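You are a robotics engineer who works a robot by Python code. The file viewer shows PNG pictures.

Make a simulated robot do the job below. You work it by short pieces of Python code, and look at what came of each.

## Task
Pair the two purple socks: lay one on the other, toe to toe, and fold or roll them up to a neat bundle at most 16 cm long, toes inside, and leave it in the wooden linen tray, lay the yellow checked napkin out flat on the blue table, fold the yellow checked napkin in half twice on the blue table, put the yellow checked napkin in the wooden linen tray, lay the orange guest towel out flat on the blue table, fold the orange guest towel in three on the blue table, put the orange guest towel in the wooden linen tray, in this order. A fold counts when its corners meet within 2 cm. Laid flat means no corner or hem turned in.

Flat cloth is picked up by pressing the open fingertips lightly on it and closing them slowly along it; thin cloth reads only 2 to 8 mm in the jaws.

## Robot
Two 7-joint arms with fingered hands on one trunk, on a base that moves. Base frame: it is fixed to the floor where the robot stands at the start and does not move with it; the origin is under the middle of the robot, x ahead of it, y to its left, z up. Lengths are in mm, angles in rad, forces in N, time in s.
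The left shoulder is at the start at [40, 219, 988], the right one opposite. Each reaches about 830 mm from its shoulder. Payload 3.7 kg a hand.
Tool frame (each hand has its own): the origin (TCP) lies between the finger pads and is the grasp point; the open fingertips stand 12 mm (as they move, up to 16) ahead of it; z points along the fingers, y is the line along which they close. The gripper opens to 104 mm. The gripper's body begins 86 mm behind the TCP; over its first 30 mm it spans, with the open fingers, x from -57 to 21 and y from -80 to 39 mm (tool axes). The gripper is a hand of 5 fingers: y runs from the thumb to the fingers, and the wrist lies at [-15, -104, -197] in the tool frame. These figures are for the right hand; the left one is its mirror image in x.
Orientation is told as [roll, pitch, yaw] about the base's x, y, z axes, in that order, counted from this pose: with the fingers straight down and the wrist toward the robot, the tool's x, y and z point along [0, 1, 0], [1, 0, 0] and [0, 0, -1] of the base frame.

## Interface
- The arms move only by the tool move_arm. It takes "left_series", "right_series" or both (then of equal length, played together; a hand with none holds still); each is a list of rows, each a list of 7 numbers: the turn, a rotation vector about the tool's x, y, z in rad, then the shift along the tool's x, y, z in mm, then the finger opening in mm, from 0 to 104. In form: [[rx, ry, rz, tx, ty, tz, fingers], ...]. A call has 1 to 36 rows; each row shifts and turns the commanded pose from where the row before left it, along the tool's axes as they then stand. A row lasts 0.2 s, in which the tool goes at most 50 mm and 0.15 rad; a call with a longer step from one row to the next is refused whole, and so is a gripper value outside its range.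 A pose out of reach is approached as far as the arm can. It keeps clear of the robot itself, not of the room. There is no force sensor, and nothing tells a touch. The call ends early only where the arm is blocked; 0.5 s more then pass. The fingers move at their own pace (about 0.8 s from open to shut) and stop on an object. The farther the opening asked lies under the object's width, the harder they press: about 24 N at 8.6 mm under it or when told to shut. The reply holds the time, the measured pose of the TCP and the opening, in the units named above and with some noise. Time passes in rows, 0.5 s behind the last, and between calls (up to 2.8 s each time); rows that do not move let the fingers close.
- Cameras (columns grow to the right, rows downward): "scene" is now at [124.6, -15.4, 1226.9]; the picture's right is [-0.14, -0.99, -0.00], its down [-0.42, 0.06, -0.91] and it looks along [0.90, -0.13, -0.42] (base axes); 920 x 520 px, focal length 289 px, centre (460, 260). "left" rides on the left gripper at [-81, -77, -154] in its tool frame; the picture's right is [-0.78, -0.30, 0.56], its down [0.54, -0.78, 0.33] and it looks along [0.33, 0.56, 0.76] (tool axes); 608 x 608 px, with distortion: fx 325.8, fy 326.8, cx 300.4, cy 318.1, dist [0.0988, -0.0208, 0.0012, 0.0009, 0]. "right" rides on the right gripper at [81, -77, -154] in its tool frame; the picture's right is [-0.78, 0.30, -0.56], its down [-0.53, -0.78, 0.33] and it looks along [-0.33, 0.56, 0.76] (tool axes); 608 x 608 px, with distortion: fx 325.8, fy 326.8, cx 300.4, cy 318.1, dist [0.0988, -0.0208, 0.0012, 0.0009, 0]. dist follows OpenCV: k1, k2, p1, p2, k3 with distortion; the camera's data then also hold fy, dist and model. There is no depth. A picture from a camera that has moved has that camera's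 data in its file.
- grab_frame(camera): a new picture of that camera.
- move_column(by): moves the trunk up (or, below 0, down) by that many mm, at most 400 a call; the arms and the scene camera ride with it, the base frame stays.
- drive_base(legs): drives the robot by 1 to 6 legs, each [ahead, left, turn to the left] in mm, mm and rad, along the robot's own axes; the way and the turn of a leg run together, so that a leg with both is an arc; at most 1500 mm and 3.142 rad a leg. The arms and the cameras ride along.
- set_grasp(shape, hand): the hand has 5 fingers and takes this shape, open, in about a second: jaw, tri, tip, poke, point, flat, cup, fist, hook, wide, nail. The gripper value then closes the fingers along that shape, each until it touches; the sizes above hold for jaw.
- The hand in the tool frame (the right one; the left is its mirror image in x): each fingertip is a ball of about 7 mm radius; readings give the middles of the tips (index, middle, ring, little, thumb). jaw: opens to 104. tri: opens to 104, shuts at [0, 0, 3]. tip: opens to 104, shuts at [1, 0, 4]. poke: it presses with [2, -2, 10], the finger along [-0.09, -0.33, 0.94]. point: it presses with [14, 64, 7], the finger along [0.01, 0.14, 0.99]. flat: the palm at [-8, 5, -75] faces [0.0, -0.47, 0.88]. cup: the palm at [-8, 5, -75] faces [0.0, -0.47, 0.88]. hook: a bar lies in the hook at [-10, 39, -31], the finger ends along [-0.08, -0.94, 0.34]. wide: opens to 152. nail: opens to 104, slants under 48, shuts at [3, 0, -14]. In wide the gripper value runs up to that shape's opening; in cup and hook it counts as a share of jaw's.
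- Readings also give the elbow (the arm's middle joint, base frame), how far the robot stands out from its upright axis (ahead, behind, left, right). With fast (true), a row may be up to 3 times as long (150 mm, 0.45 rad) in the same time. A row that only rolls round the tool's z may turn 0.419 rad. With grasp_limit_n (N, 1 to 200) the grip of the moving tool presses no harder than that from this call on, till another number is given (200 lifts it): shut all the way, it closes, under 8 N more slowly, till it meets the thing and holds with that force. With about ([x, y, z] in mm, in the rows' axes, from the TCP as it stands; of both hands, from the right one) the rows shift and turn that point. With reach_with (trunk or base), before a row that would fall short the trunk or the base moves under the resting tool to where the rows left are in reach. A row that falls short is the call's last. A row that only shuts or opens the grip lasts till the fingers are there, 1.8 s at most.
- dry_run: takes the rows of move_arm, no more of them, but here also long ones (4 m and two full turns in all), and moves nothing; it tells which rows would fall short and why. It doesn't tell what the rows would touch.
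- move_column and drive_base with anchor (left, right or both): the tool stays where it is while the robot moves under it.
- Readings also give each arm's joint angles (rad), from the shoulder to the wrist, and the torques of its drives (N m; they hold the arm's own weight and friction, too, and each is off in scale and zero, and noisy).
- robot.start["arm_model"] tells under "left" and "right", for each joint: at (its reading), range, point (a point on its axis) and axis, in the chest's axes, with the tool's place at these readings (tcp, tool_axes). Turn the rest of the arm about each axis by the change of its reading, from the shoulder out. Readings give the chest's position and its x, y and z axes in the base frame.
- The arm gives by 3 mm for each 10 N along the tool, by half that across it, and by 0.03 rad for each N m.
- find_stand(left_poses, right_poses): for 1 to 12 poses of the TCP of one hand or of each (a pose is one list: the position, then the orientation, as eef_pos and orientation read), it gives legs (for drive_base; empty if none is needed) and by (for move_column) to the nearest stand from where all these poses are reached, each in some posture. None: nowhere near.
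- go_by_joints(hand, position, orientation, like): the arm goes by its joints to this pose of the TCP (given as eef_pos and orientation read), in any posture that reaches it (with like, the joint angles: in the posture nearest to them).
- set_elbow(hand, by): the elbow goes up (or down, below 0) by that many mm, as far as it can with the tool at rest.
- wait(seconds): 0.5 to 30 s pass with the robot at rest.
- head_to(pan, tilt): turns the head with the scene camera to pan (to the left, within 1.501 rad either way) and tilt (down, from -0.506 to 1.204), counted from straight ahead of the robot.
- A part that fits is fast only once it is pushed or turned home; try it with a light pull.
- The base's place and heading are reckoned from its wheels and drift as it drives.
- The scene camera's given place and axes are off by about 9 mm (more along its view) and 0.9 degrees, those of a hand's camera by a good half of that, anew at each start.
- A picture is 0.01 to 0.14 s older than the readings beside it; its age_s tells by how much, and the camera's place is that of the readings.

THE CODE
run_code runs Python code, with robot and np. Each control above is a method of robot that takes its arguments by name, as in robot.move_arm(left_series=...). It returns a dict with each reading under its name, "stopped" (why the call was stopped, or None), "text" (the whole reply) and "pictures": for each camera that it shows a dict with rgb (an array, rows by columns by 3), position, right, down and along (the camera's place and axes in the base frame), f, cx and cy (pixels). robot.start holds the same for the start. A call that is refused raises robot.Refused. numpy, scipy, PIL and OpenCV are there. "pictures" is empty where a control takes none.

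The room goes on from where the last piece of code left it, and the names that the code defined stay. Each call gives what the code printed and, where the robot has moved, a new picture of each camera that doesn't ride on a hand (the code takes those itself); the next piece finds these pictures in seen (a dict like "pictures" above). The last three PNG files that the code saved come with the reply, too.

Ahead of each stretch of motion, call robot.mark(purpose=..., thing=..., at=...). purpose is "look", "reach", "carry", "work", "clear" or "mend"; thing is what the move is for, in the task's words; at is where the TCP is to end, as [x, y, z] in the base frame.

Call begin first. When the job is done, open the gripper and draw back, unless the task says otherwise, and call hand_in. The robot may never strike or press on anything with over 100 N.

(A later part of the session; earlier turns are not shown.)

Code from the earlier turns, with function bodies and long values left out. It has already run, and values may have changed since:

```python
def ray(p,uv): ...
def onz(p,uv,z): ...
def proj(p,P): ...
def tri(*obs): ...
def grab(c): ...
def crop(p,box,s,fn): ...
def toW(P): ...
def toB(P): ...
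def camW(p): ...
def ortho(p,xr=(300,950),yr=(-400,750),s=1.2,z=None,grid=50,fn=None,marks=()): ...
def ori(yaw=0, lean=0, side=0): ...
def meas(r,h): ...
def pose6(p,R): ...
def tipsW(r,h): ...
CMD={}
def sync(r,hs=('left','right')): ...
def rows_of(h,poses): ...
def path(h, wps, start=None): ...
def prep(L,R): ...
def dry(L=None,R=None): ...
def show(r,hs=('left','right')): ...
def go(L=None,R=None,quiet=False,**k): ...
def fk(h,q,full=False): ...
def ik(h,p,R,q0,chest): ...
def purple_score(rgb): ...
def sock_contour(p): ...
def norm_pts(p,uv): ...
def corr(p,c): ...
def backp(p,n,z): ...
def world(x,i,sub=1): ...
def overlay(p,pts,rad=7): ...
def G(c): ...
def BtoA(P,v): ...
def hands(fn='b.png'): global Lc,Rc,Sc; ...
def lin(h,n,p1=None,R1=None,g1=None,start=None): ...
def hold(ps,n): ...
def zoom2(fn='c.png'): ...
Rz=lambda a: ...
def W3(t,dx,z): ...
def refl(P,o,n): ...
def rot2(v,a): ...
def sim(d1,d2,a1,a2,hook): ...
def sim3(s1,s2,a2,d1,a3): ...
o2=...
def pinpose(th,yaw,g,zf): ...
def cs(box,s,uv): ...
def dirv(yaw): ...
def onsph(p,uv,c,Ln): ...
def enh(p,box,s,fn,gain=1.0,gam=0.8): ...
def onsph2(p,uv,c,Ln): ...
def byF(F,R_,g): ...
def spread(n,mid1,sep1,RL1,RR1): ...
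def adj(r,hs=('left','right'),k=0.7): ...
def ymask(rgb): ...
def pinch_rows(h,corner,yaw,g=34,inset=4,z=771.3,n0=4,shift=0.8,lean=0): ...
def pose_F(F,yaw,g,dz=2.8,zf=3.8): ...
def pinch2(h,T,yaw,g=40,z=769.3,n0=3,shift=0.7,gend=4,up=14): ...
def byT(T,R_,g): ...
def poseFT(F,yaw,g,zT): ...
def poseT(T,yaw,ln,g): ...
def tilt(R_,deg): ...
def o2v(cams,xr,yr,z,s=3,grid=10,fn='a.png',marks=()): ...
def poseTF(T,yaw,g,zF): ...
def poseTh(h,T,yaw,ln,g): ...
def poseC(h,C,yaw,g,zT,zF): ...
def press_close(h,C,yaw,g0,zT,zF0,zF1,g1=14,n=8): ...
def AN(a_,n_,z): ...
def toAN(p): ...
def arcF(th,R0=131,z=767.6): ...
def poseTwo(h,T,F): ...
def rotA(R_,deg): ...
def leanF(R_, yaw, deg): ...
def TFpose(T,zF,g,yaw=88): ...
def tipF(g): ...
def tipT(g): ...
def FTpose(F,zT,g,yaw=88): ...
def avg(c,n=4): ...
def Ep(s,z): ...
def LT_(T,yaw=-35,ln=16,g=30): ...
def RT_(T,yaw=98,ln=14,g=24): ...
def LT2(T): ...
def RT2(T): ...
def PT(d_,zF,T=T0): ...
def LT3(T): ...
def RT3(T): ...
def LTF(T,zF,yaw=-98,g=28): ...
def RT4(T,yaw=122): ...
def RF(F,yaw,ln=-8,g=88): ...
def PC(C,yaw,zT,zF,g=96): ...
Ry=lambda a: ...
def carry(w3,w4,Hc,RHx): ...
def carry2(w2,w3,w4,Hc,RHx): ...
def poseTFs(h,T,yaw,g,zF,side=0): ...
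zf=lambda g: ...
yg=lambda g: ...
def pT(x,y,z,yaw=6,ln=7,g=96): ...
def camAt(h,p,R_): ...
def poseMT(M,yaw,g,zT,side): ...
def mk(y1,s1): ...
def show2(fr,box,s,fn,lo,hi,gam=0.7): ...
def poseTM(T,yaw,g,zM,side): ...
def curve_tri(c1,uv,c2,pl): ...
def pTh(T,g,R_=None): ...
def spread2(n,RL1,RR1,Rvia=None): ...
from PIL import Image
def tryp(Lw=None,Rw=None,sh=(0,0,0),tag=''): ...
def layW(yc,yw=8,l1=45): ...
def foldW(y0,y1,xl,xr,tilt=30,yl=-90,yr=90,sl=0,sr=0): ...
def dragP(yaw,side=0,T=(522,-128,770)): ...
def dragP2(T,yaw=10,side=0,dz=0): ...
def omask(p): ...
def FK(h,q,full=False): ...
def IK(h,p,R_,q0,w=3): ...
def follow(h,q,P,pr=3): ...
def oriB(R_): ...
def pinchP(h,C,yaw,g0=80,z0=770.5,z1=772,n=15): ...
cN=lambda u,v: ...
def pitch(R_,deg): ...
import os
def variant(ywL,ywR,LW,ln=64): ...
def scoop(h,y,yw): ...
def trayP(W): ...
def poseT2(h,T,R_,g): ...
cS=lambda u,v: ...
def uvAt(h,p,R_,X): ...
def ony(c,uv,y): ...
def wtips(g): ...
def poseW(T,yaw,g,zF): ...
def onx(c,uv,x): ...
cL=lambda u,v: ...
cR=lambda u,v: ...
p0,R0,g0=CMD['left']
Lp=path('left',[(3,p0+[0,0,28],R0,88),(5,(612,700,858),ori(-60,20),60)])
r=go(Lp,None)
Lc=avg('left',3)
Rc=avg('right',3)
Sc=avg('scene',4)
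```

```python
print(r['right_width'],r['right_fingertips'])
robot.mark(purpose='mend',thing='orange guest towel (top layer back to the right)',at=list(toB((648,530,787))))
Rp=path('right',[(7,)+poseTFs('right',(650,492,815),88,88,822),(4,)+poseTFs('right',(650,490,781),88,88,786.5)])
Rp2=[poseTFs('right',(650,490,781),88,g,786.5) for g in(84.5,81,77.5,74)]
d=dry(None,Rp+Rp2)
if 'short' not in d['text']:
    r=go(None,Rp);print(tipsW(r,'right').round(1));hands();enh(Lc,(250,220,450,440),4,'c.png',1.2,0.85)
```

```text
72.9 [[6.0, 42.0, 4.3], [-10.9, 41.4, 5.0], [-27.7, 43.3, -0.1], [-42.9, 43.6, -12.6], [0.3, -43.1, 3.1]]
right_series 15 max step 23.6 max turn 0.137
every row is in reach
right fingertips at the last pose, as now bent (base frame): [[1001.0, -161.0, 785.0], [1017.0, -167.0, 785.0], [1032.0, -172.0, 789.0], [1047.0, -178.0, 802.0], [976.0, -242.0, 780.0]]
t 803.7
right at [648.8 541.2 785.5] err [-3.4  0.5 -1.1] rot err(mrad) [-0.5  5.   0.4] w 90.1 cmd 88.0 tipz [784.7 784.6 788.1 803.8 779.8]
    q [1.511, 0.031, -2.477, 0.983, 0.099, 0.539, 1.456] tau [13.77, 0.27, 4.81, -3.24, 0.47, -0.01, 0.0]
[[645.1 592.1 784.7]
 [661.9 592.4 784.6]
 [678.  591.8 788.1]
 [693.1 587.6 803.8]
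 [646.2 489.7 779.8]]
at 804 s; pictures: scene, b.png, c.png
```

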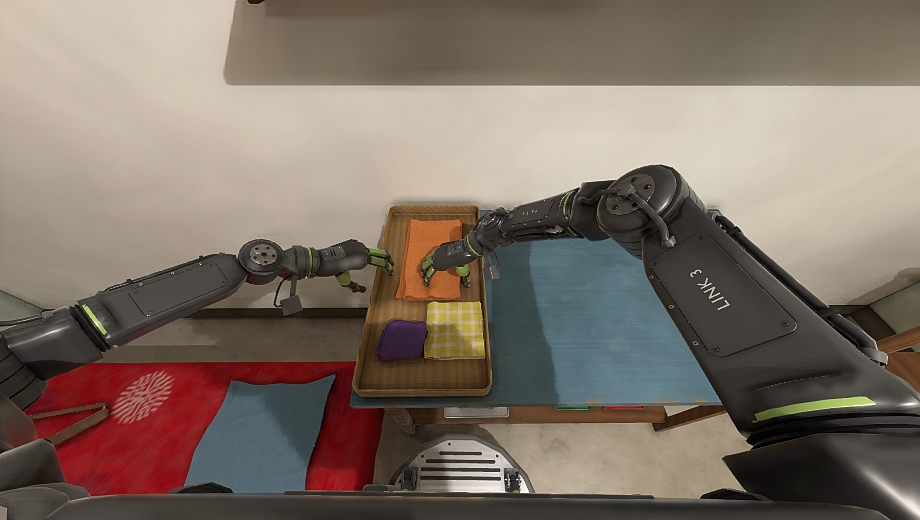

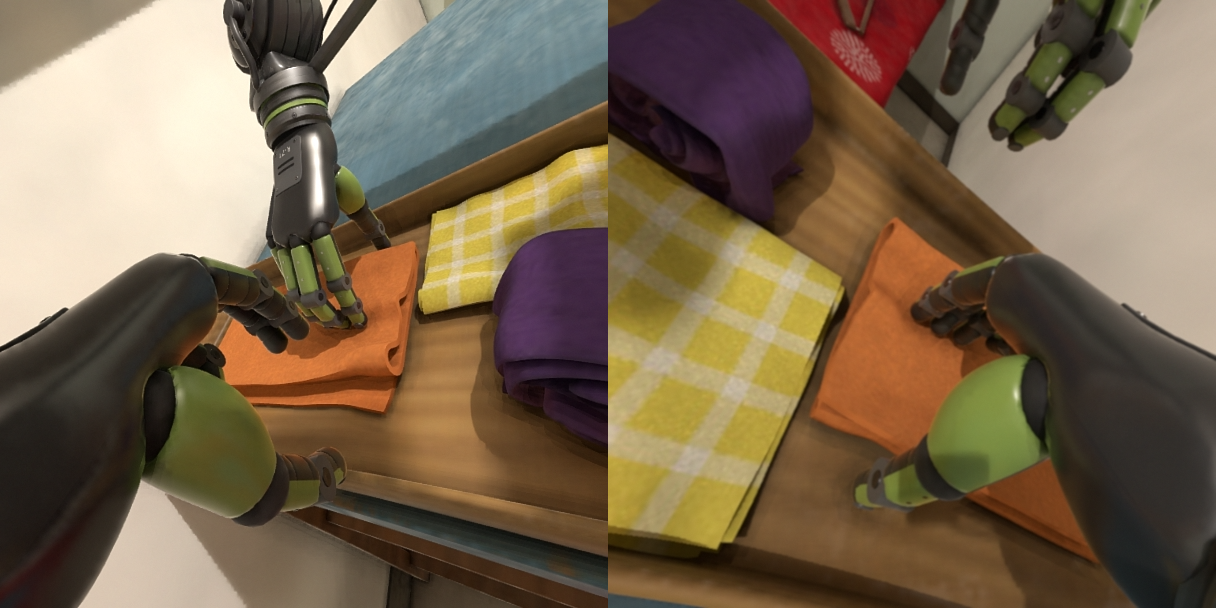

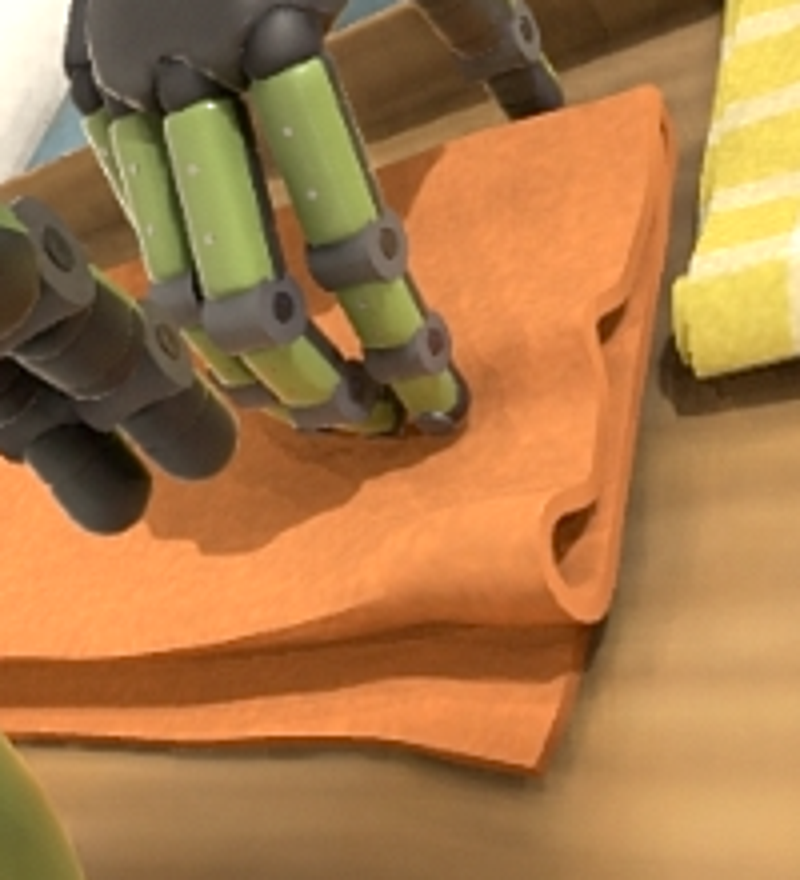

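```python
L0=Lc;Rc0=Rc
r=go(None,Rp2);print(tipsW(r,'right').round(1));hands();enh(Lc,(250,220,450,440),4,'d.png',1.2,0.85)
Image.fromarray(np.hstack([np.array(Image.open('c.png')),np.array(Image.open('d.png'))])).save('c.png');os.remove('d.png')
```

```text
t 805.0
right at [648.1 534.9 784.8] err [-4.   1.3 -2. ] rot err(mrad) [-1.   8.   1.7] w 73.3 cmd 74 tipz [783.7 783.7 787.7 801.3 778.6]
    q [1.475, 0.082, -2.393, 0.988, -0.037, 0.543, 1.508] tau [14.5, 0.36, 4.57, -1.82, 0.34, -0.12, -0.01]
[[642.9 579.2 783.7]
 [660.4 579.5 783.7]
 [677.8 574.9 787.7]
 [691.4 574.3 801.3]
 [646.9 494.7 778.6]]
at 805 s; pictures: scene, b.png, c.png
```

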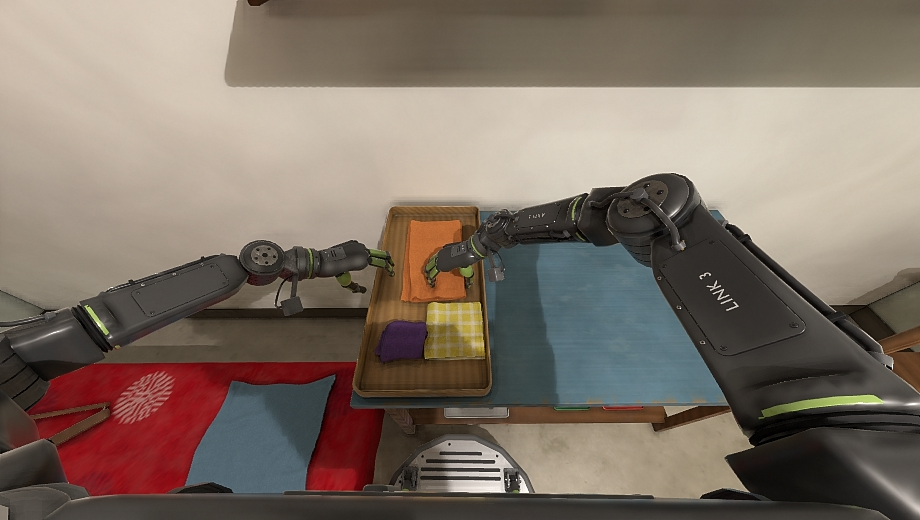

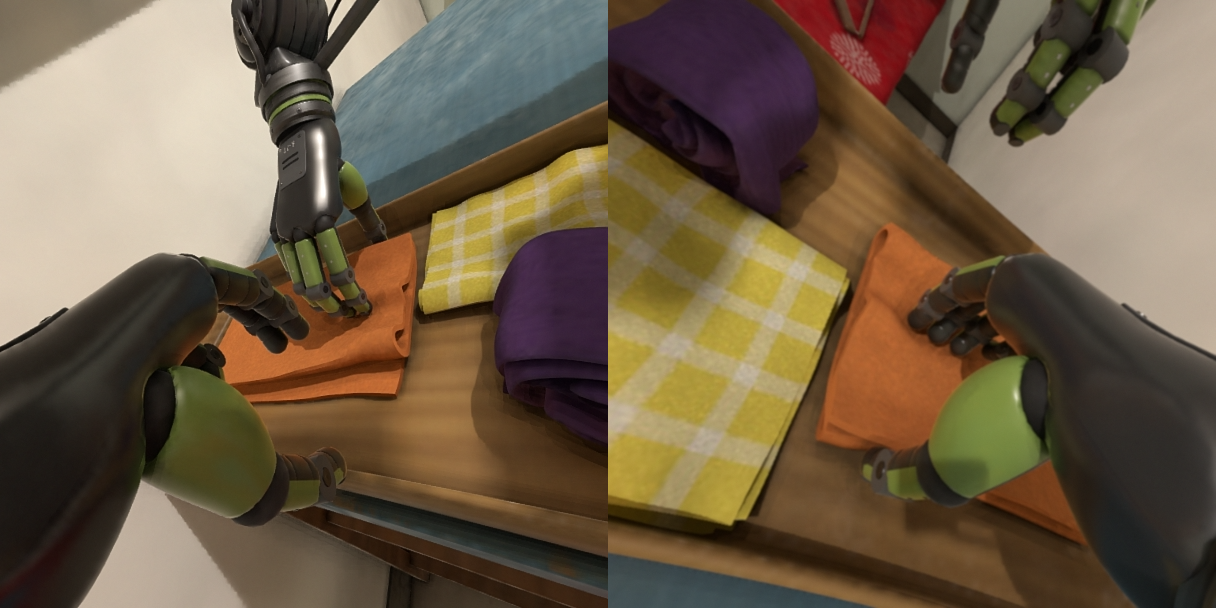

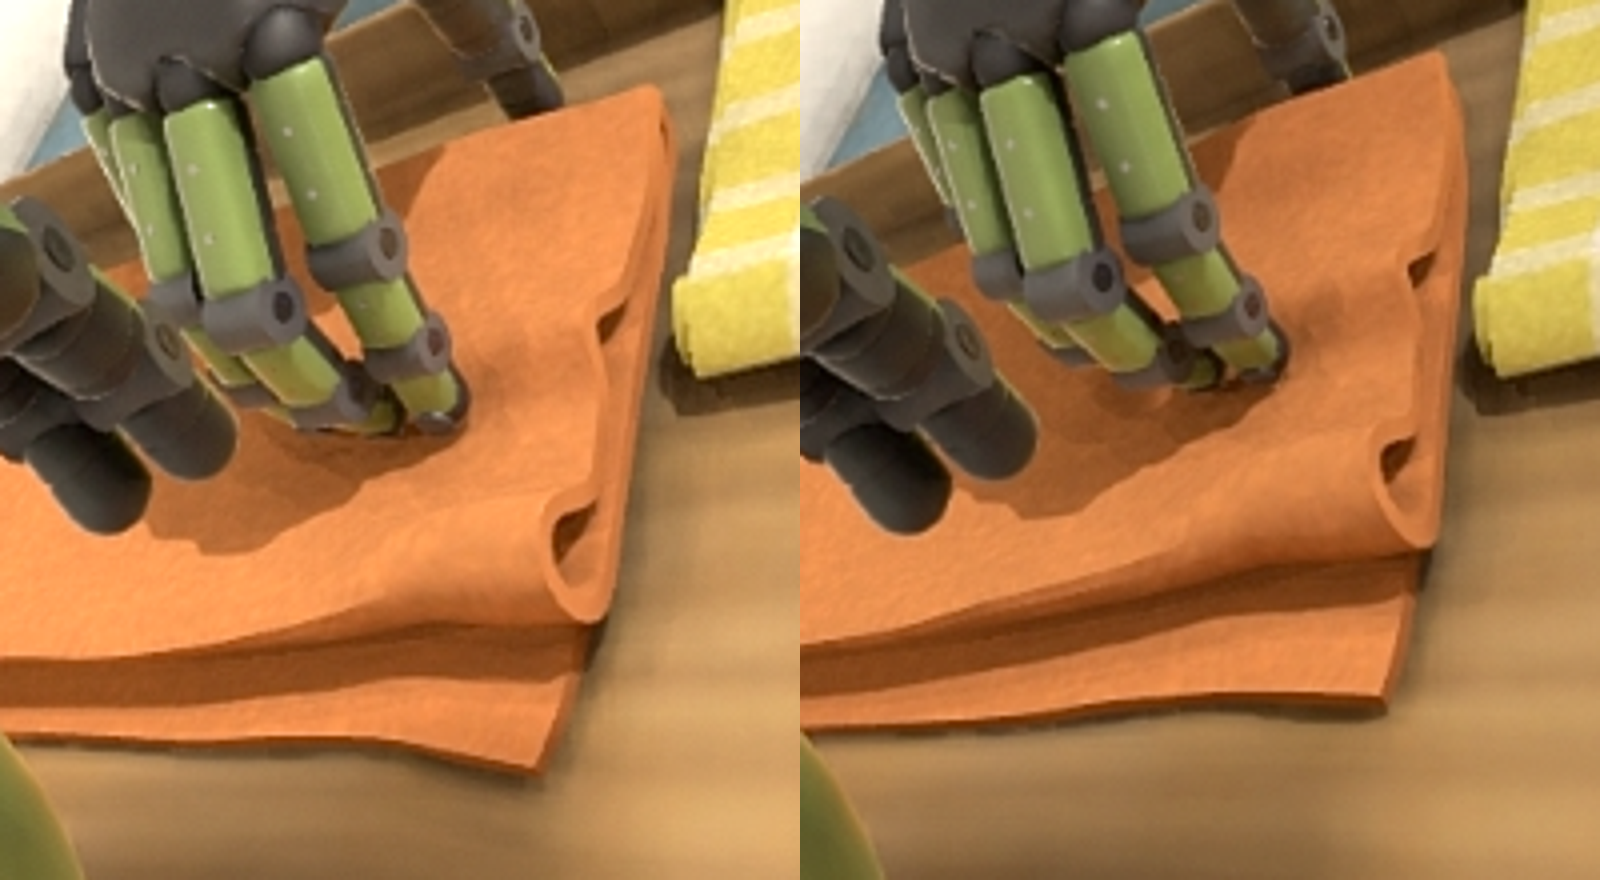

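```python
print('bottom NL',onz(Lc,(396,394),771))
robot.mark(purpose='mend',thing='orange guest towel (lower layers to the left under the top one)',at=list(toB((690,672,790))))
Lp=path('left',[(7,)+poseTFs('left',(636,660,812),4,96,830),(4,)+poseTFs('left',(638,650,775.5),4,96,796)]);Lp=hold(Lp,1)
Rp=[CMD['right']]*9+[poseTFs('right',(650,486,783),88,76,788.5)]*3
Lp2=path('left',[(4,)+poseTFs('left',(638,662,775.5),4,96,796)],start=Lp[-1])
d=dry(Lp+Lp2,Rp)
if 'short' not in d['text']:
    r=go(Lp,Rp);print(tipsW(r,'left')[[0,1,4]].round(1),tipsW(r,'right').round(1));hands();Image.fromarray(np.hstack([Lc['rgb'],Rc['rgb']])).save('c.png')
    r=go(Lp2,None);print(tipsW(r,'left')[[0,1,4]].round(1));hands()
```

```text
bottom NL [605.1 656.6 771. ]
left_series 16 max step 17.0 max turn 0.161
right_series 16 max step 3.6 max turn 0.002
every row is in reach
left fingertips at the last pose, as now bent (base frame): [[1104.0, -107.0, 792.0], [1108.0, -92.0, 792.0], [1060.0, -60.0, 841.0], [1061.0, -49.0, 847.0], [1035.0, -80.0, 778.0]]
right fingertips at the last pose, as now bent (base frame): [[1001.0, -162.0, 787.0], [1017.0, -168.0, 787.0], [1033.0, -173.0, 791.0], [1046.0, -180.0, 804.0], [975.0, -246.0, 782.0]]
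Traceback (most recent call last):
  File "code362", line 8, in <module>
    r=go(Lp,Rp);print(tipsW(r,'left')[[0,1,4]].round(1),tipsW(r,'right').round(1));hands();Image.fromarray(np.hstack([Lc['rgb'],Rc['rgb']])).save('c.png')
  File "code8", line 55, in go
    r=robot.move_arm(**kw,**k);LAST['r']=r
Refused: row 1 steps farther than a row can; nothing moved
at 805 s; pictures: scene
```

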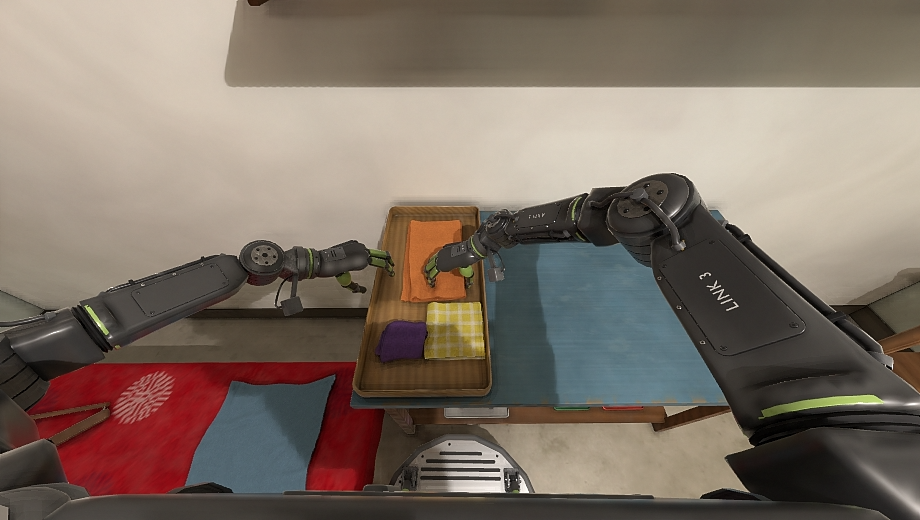

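```python
Lp=path('left',[(8,)+poseTFs('left',(636,657,812),4,96,830),(4,)+poseTFs('left',(638,647.5,775.5),4,96,796)]);Lp=hold(Lp,1)
Rp=[CMD['right']]*10+[poseTFs('right',(650,486,783),88,76,788.5)]*3
Lp2=path('left',[(4,)+poseTFs('left',(638,659.5,775.5),4,96,796)],start=Lp[-1])
d=dry(Lp+Lp2,Rp)
if 'short' not in d['text']:
    r=go(Lp,Rp);print(tipsW(r,'left')[[0,1,4]].round(1),tipsW(r,'right').round(1));hands();Image.fromarray(np.hstack([Lc['rgb'],Rc['rgb']])).save('c.png')
    r=go(Lp2,None);print(tipsW(r,'left')[[0,1,4]].round(1));hands()
```

```text
left_series 17 max step 15.0 max turn 0.141
right_series 17 max step 3.6 max turn 0.002
every row is in reach
left fingertips at the last pose, as now bent (base frame): [[1103.0, -109.0, 792.0], [1108.0, -94.0, 792.0], [1059.0, -63.0, 841.0], [1060.0, -52.0, 847.0], [1034.0, -82.0, 778.0]]
right fingertips at the last pose, as now bent (base frame): [[1001.0, -162.0, 787.0], [1017.0, -168.0, 787.0], [1033.0, -173.0, 791.0], [1046.0, -180.0, 804.0], [975.0, -246.0, 782.0]]
t 809.2
left at [687.7 652.5 789.6] err [-3.6  0.8  1.1] rot err(mrad) [-13.1   4.   -2.4] w 95.2 cmd 96.0 tipz [796.6 796.  841.5 846.8 776.2]
    q [0.693, 0.581, -1.133, 1.625, 0.093, -1.073, 1.21] tau [12.26, 2.3, 5.48, 4.1, -0.91, 0.22, 0.08]
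right at [650.7 530.5 787.3] err [-1.3 -0.1 -1.5] rot err(mrad) [-1.4  8.   1.7] w 73.9 cmd 76 tipz [786.1 786.1 790.7 803.2 781. ]
    q [1.492, 0.091, -2.396, 1.004, -0.037, 0.543, 1.513] tau [15.45, -0.29, 5.37, -2.06, 0.4, 0.01, 0.05]
[[742.6 647.5 796.6]
 [742.  665.9 796. ]
 [634.1 648.5 776.2]] [[645.6 574.9 786.1]
 [663.1 575.2 786.1]
 [680.5 574.4 790.7]
 [694.3 572.9 803.2]
 [648.7 483.8 781. ]]
t 810.5
left at [686.4 664.5 789.8] err [-4.9  0.8  1.3] rot err(mrad) [-13.1   4.   -0.4] w 92.0 cmd 96.0 tipz [796.8 796.2 841.7 847.  776.4]
    q [0.696, 0.613, -1.14, 1.63, 0.105, -1.051, 1.215] tau [11.59, 4.02, 5.28, 3.88, -1.03, 0.25, 0.14]
[[741.3 659.6 796.8]
 [740.7 678.  796.2]
 [634.1 659.8 776.4]]
at 811 s; pictures: scene, c.png, b.png
```

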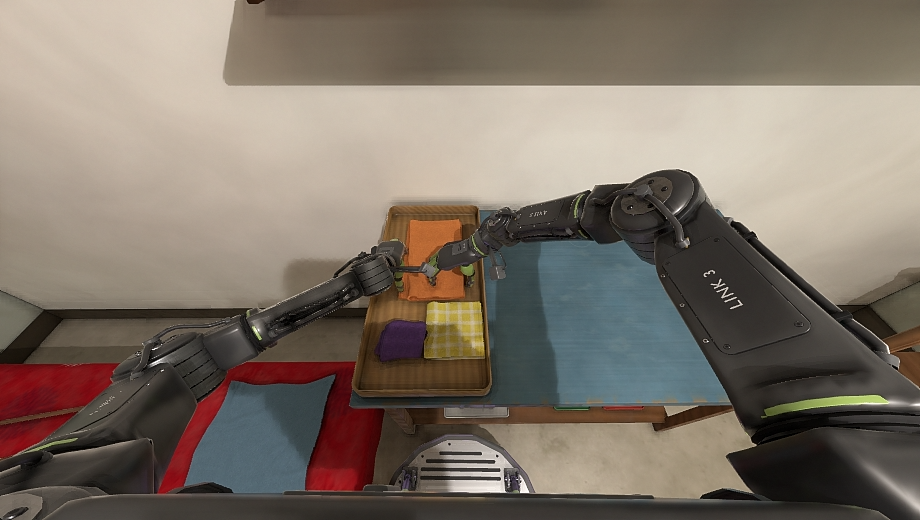

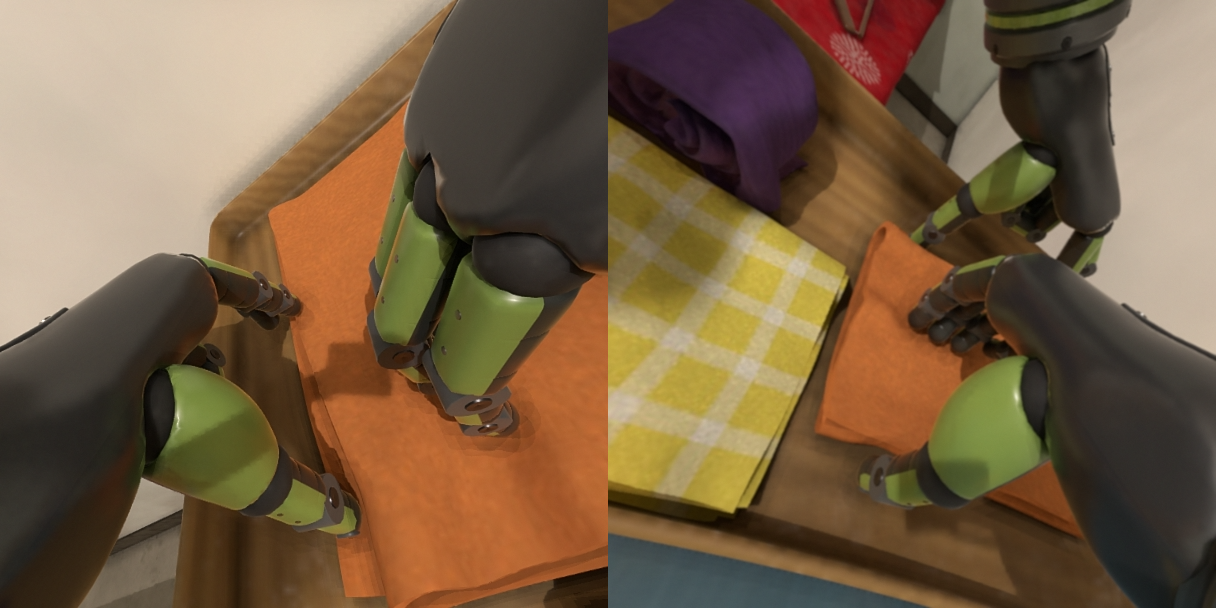

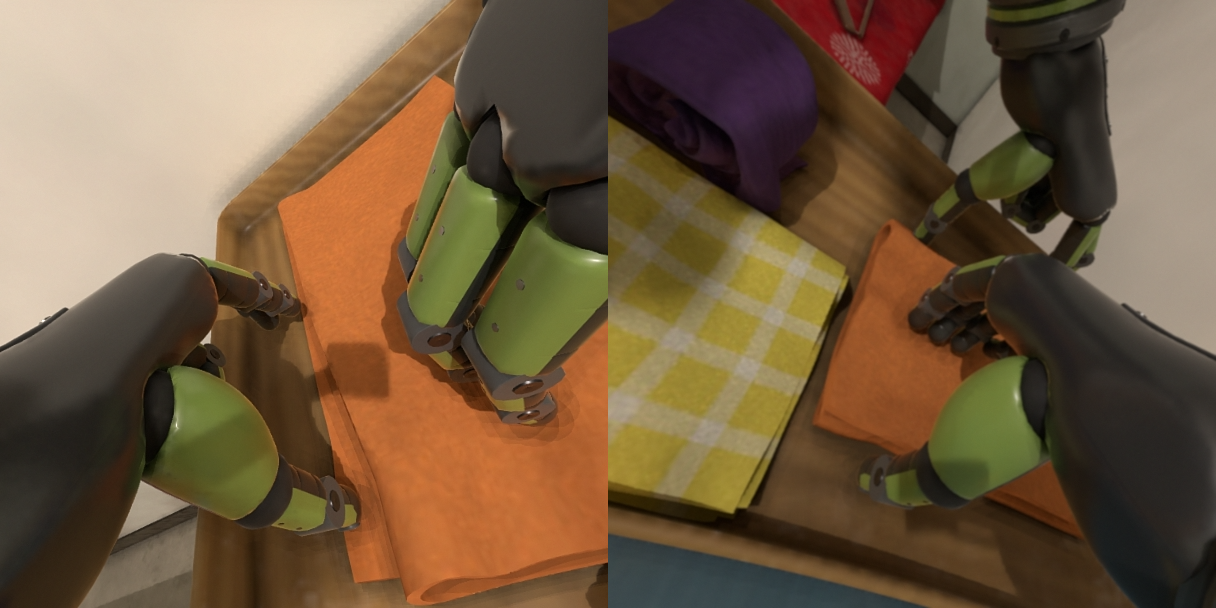

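```python
Bf=np.array(Image.open('c.png'))[:,608:];Rc=avg('right',3);Lc=avg('left',3)
f=lambda a:np.array(Image.fromarray((np.clip((a[205:465,190:350]/255*1.7)**0.85,0,1)*255).astype(np.uint8)).resize((800,1300),Image.BICUBIC))
Image.fromarray(np.hstack([f(Bf),f(Rc['rgb'])])).save('d.png')
```

```text
at 811 s; pictures: d.png
```

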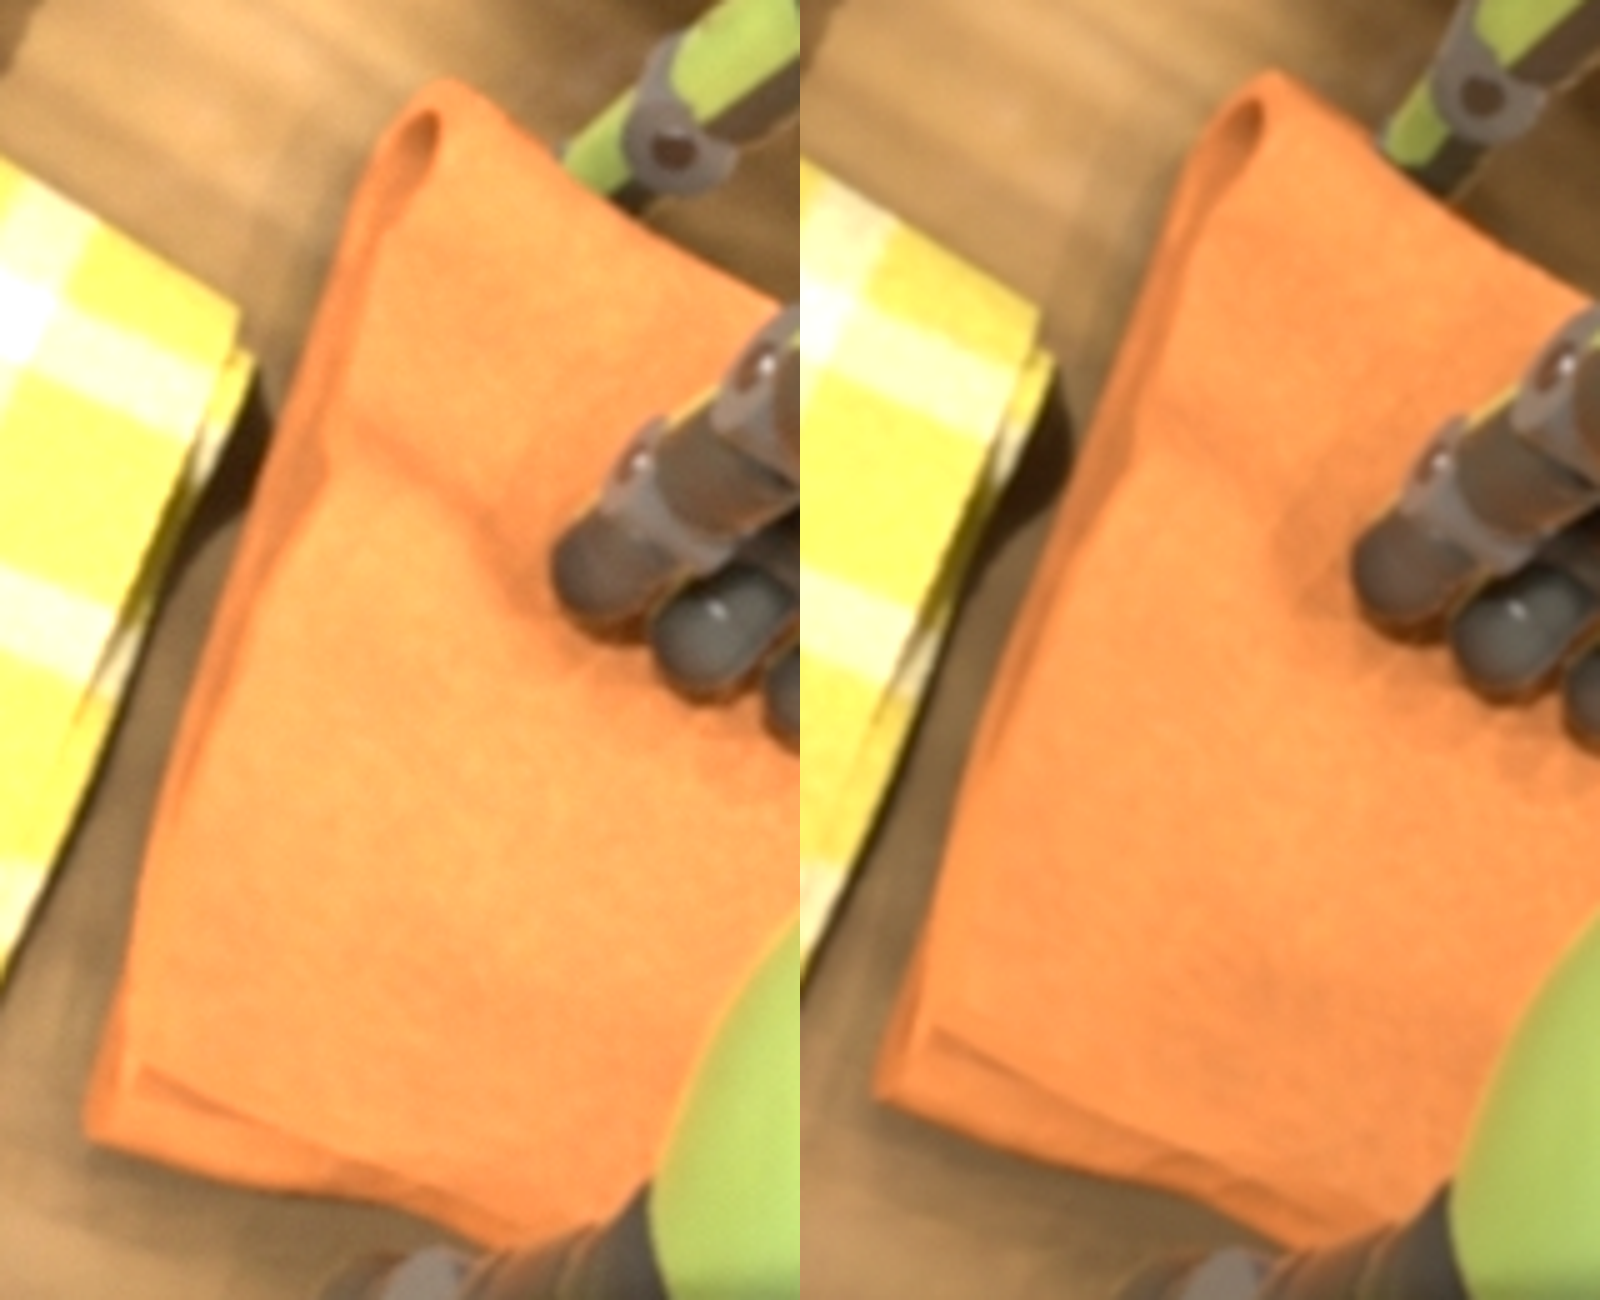

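```python
robot.mark(purpose='mend',thing='orange guest towel (near end of the upper fold)',at=list(toB((632,628,789))))
p0,R0,g0=CMD['right'];Rp=path('right',[(3,p0+[0,-3,30],R0,80),(9,(600,450,890),ori(35,20),70)])
p1,R1,g1=CMD['left'];Lp=path('left',[(3,p1+[0,0,28],R1,96),(13,(634,640,835),ori(-88,20),50)])
d=dry(Lp,Rp)
if 'short' not in d['text']:
    r=go(Lp,Rp);hands();Lc=avg('left',3);Rc=avg('right',3);Sc=avg('scene',3)
    enh(Rc,(40,200,220,410),6,'d.png',1.8,0.85);enh(Lc,(270,240,450,470),6,'c.png',1.15,0.9)
```

```text
left_series 16 max step 11.8 max turn 0.124
right_series 16 max step 16.7 max turn 0.107
every row is in reach
left fingertips at the last pose, as now bent (base frame): [[983.0, -143.0, 851.0], [1001.0, -148.0, 851.0], [1039.0, -78.0, 885.0], [1051.0, -78.0, 890.0], [1021.0, -48.0, 814.0]]
right fingertips at the last pose, as now bent (base frame): [[954.0, -247.0, 901.0], [960.0, -263.0, 901.0], [963.0, -279.0, 905.0], [963.0, -294.0, 917.0], [874.0, -276.0, 871.0]]
t 814.5
left at [629.5 641.4 835.9] err [-4.5  1.4  0.9] rot err(mrad) [-7.9 -2.1 -4.4] w 49.8 cmd 50.0 tipz [843.7 843.4 886.5 891.3 822.4]
    q [0.958, 0.728, -1.255, 1.213, 2.241, -1.023, -1.539] tau [14.15, 4.1, 6.05, 2.91, 0.69, -0.03, 0.12]
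right at [598.5 450.9 888.9] err [-1.5  0.9 -1.1] rot err(mrad) [-1.   3.1  0.5] w 69.7 cmd 70.0 tipz [900.  900.1 903.6 916.1 871.6]
    q [1.58, 0.667, -2.199, 2.072, -0.033, -0.745, 1.773] tau [11.03, 0.02, 7.14, 1.11, -0.78, -0.28, 0.06]
at 814 s; pictures: scene, b.png, d.png, c.png
```

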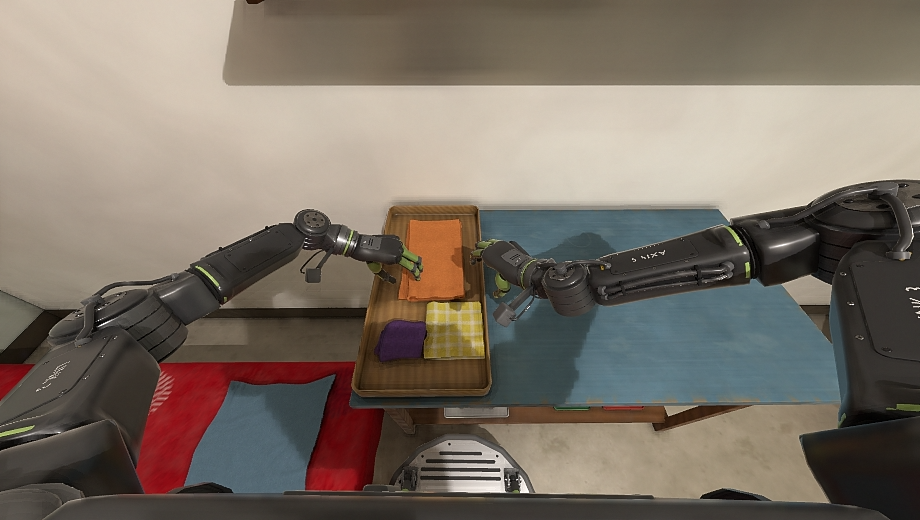

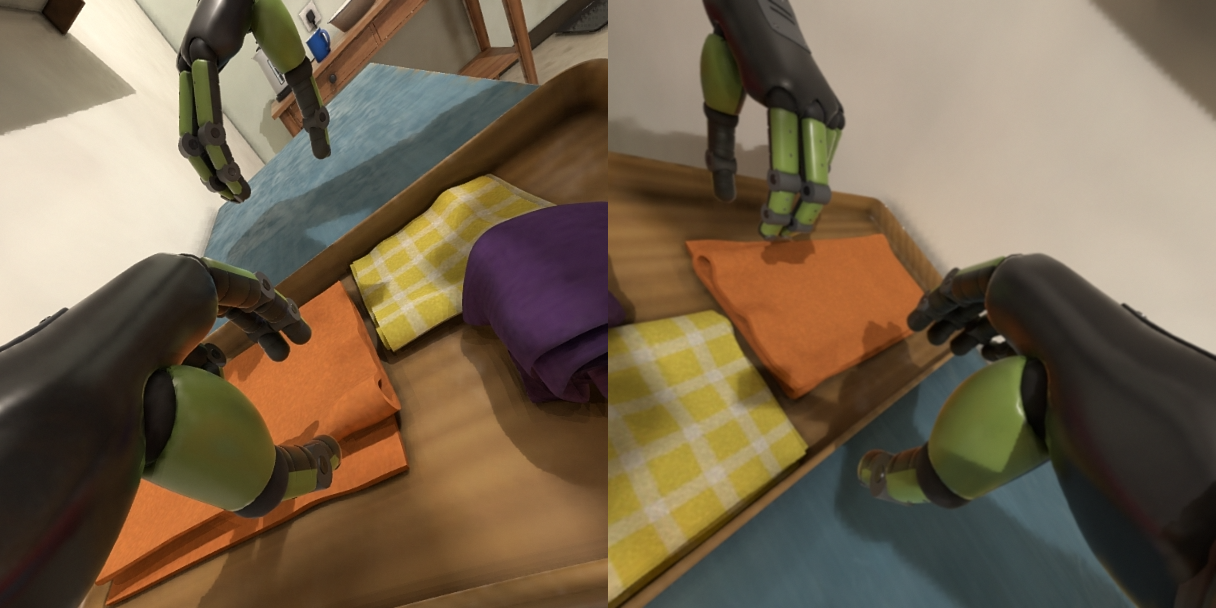

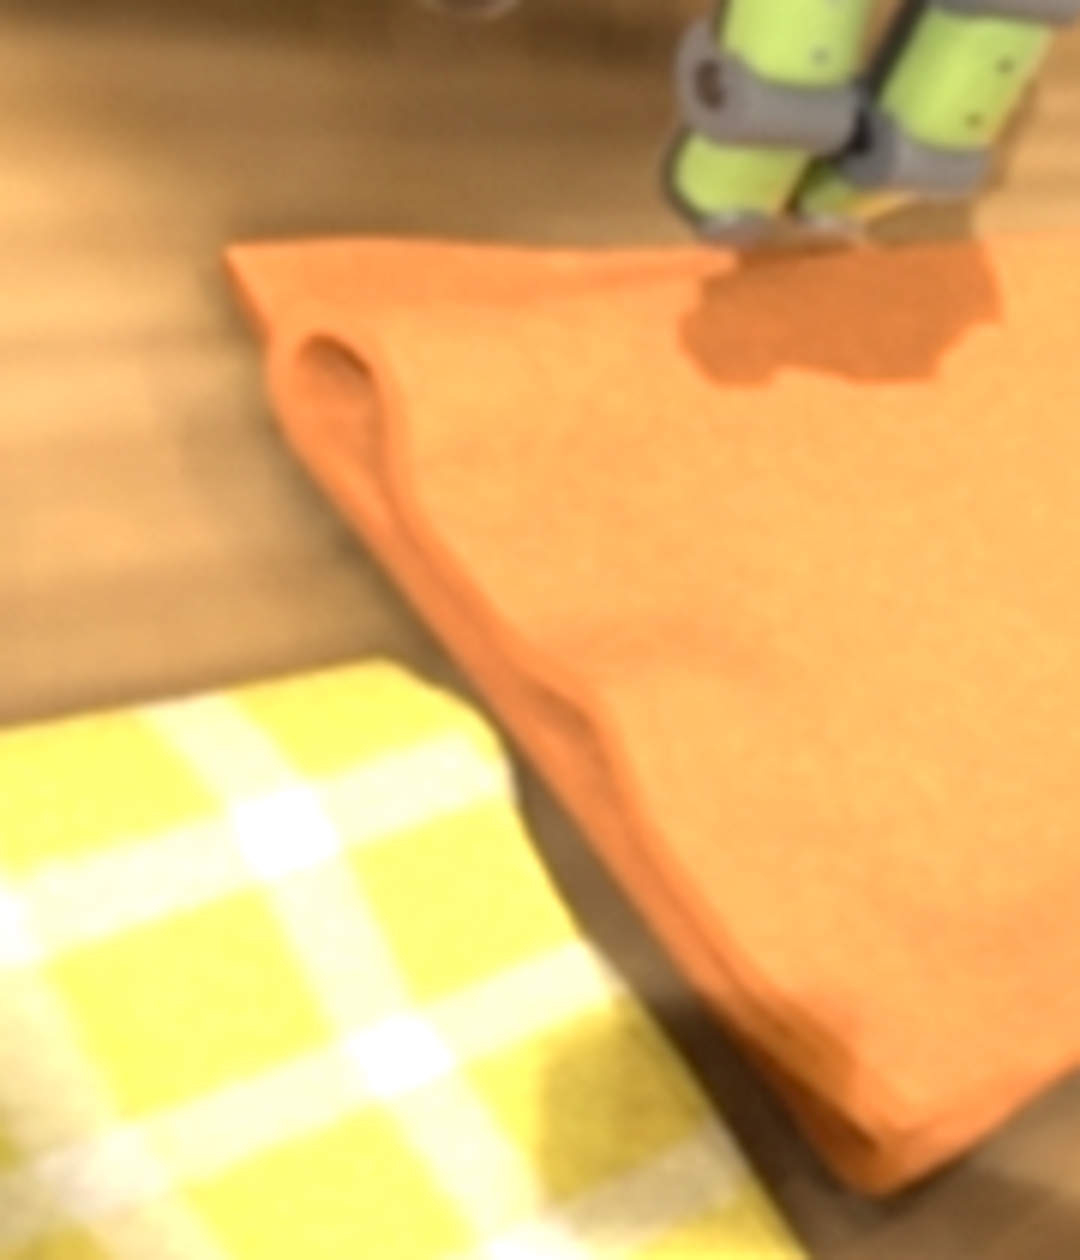

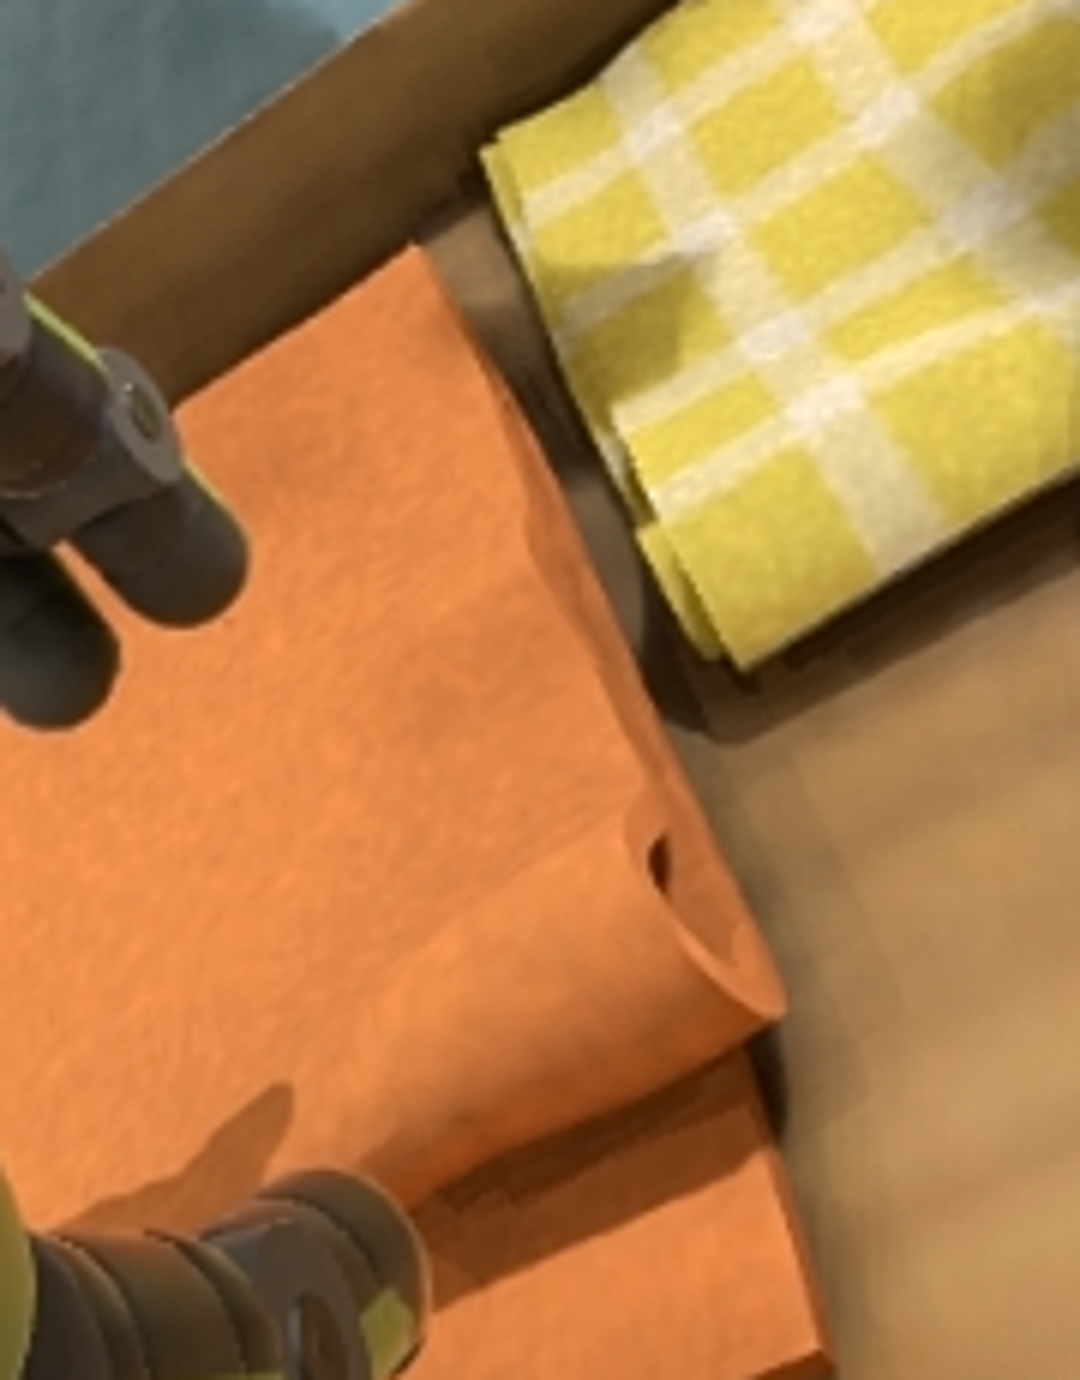

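```python
hands()
print(CMD)
```

```text
{'left': (array([634., 640., 835.]), array([[ 1. ,  0. ,  0. ],
       [ 0. , -0.9, -0.3],
       [ 0. ,  0.3, -0.9]]), np.float64(50.0)), 'right': (array([600., 450., 890.]), array([[-0.6,  0.8,  0.3],
       [ 0.8,  0.5,  0.2],
       [ 0. ,  0.3, -0.9]]), np.float64(70.0))}
at 814 s; pictures: b.png
```

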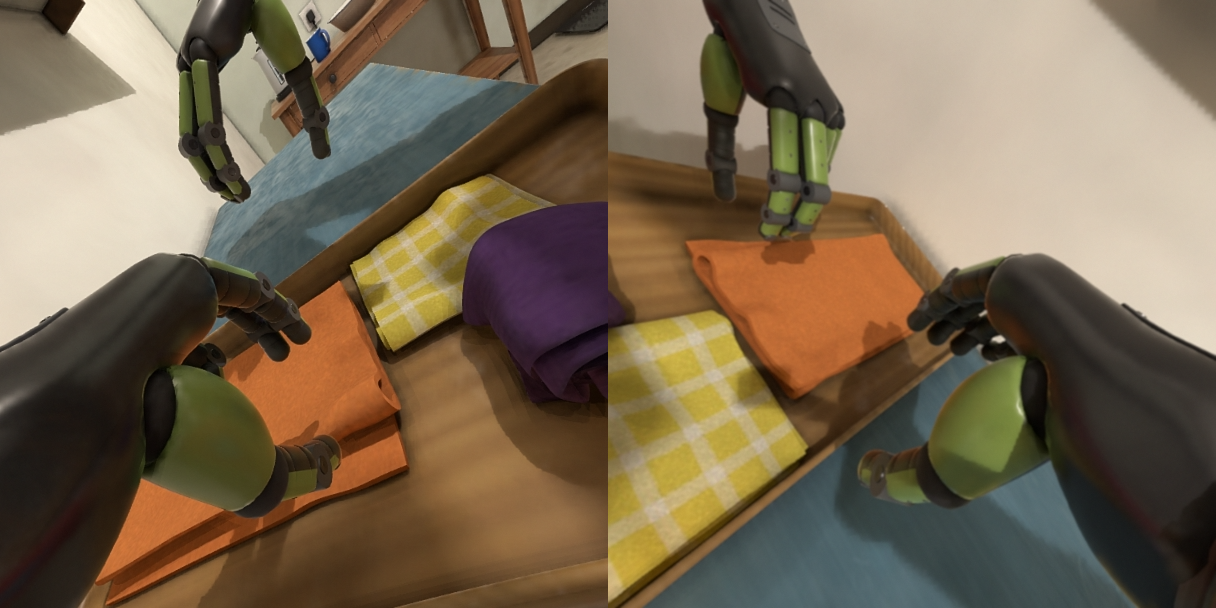

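```python
La=avg('left',6);Ra=avg('right',6)
bl=(290,250,450,500);enh(La,bl,4,'a.png',1.3,0.8)
br=(60,215,220,415);enh(Ra,br,5,'c.png',1.3,0.8)
print(tri((La,(406,466)),(Ra,(78,241.5))))
print(tri((La,(339,281)),(Ra,(190,385))))
print(La['position'],Ra['position'])
```

```text
(array([608.9, 663.2, 771.3]), [0.1, 0.1])
(array([608.5, 501.1, 793. ]), [0.4, 0.4])
[546.5 752.1 950.2] [ 453.4  448.9 1007.7]
at 814 s; pictures: a.png, c.png
```

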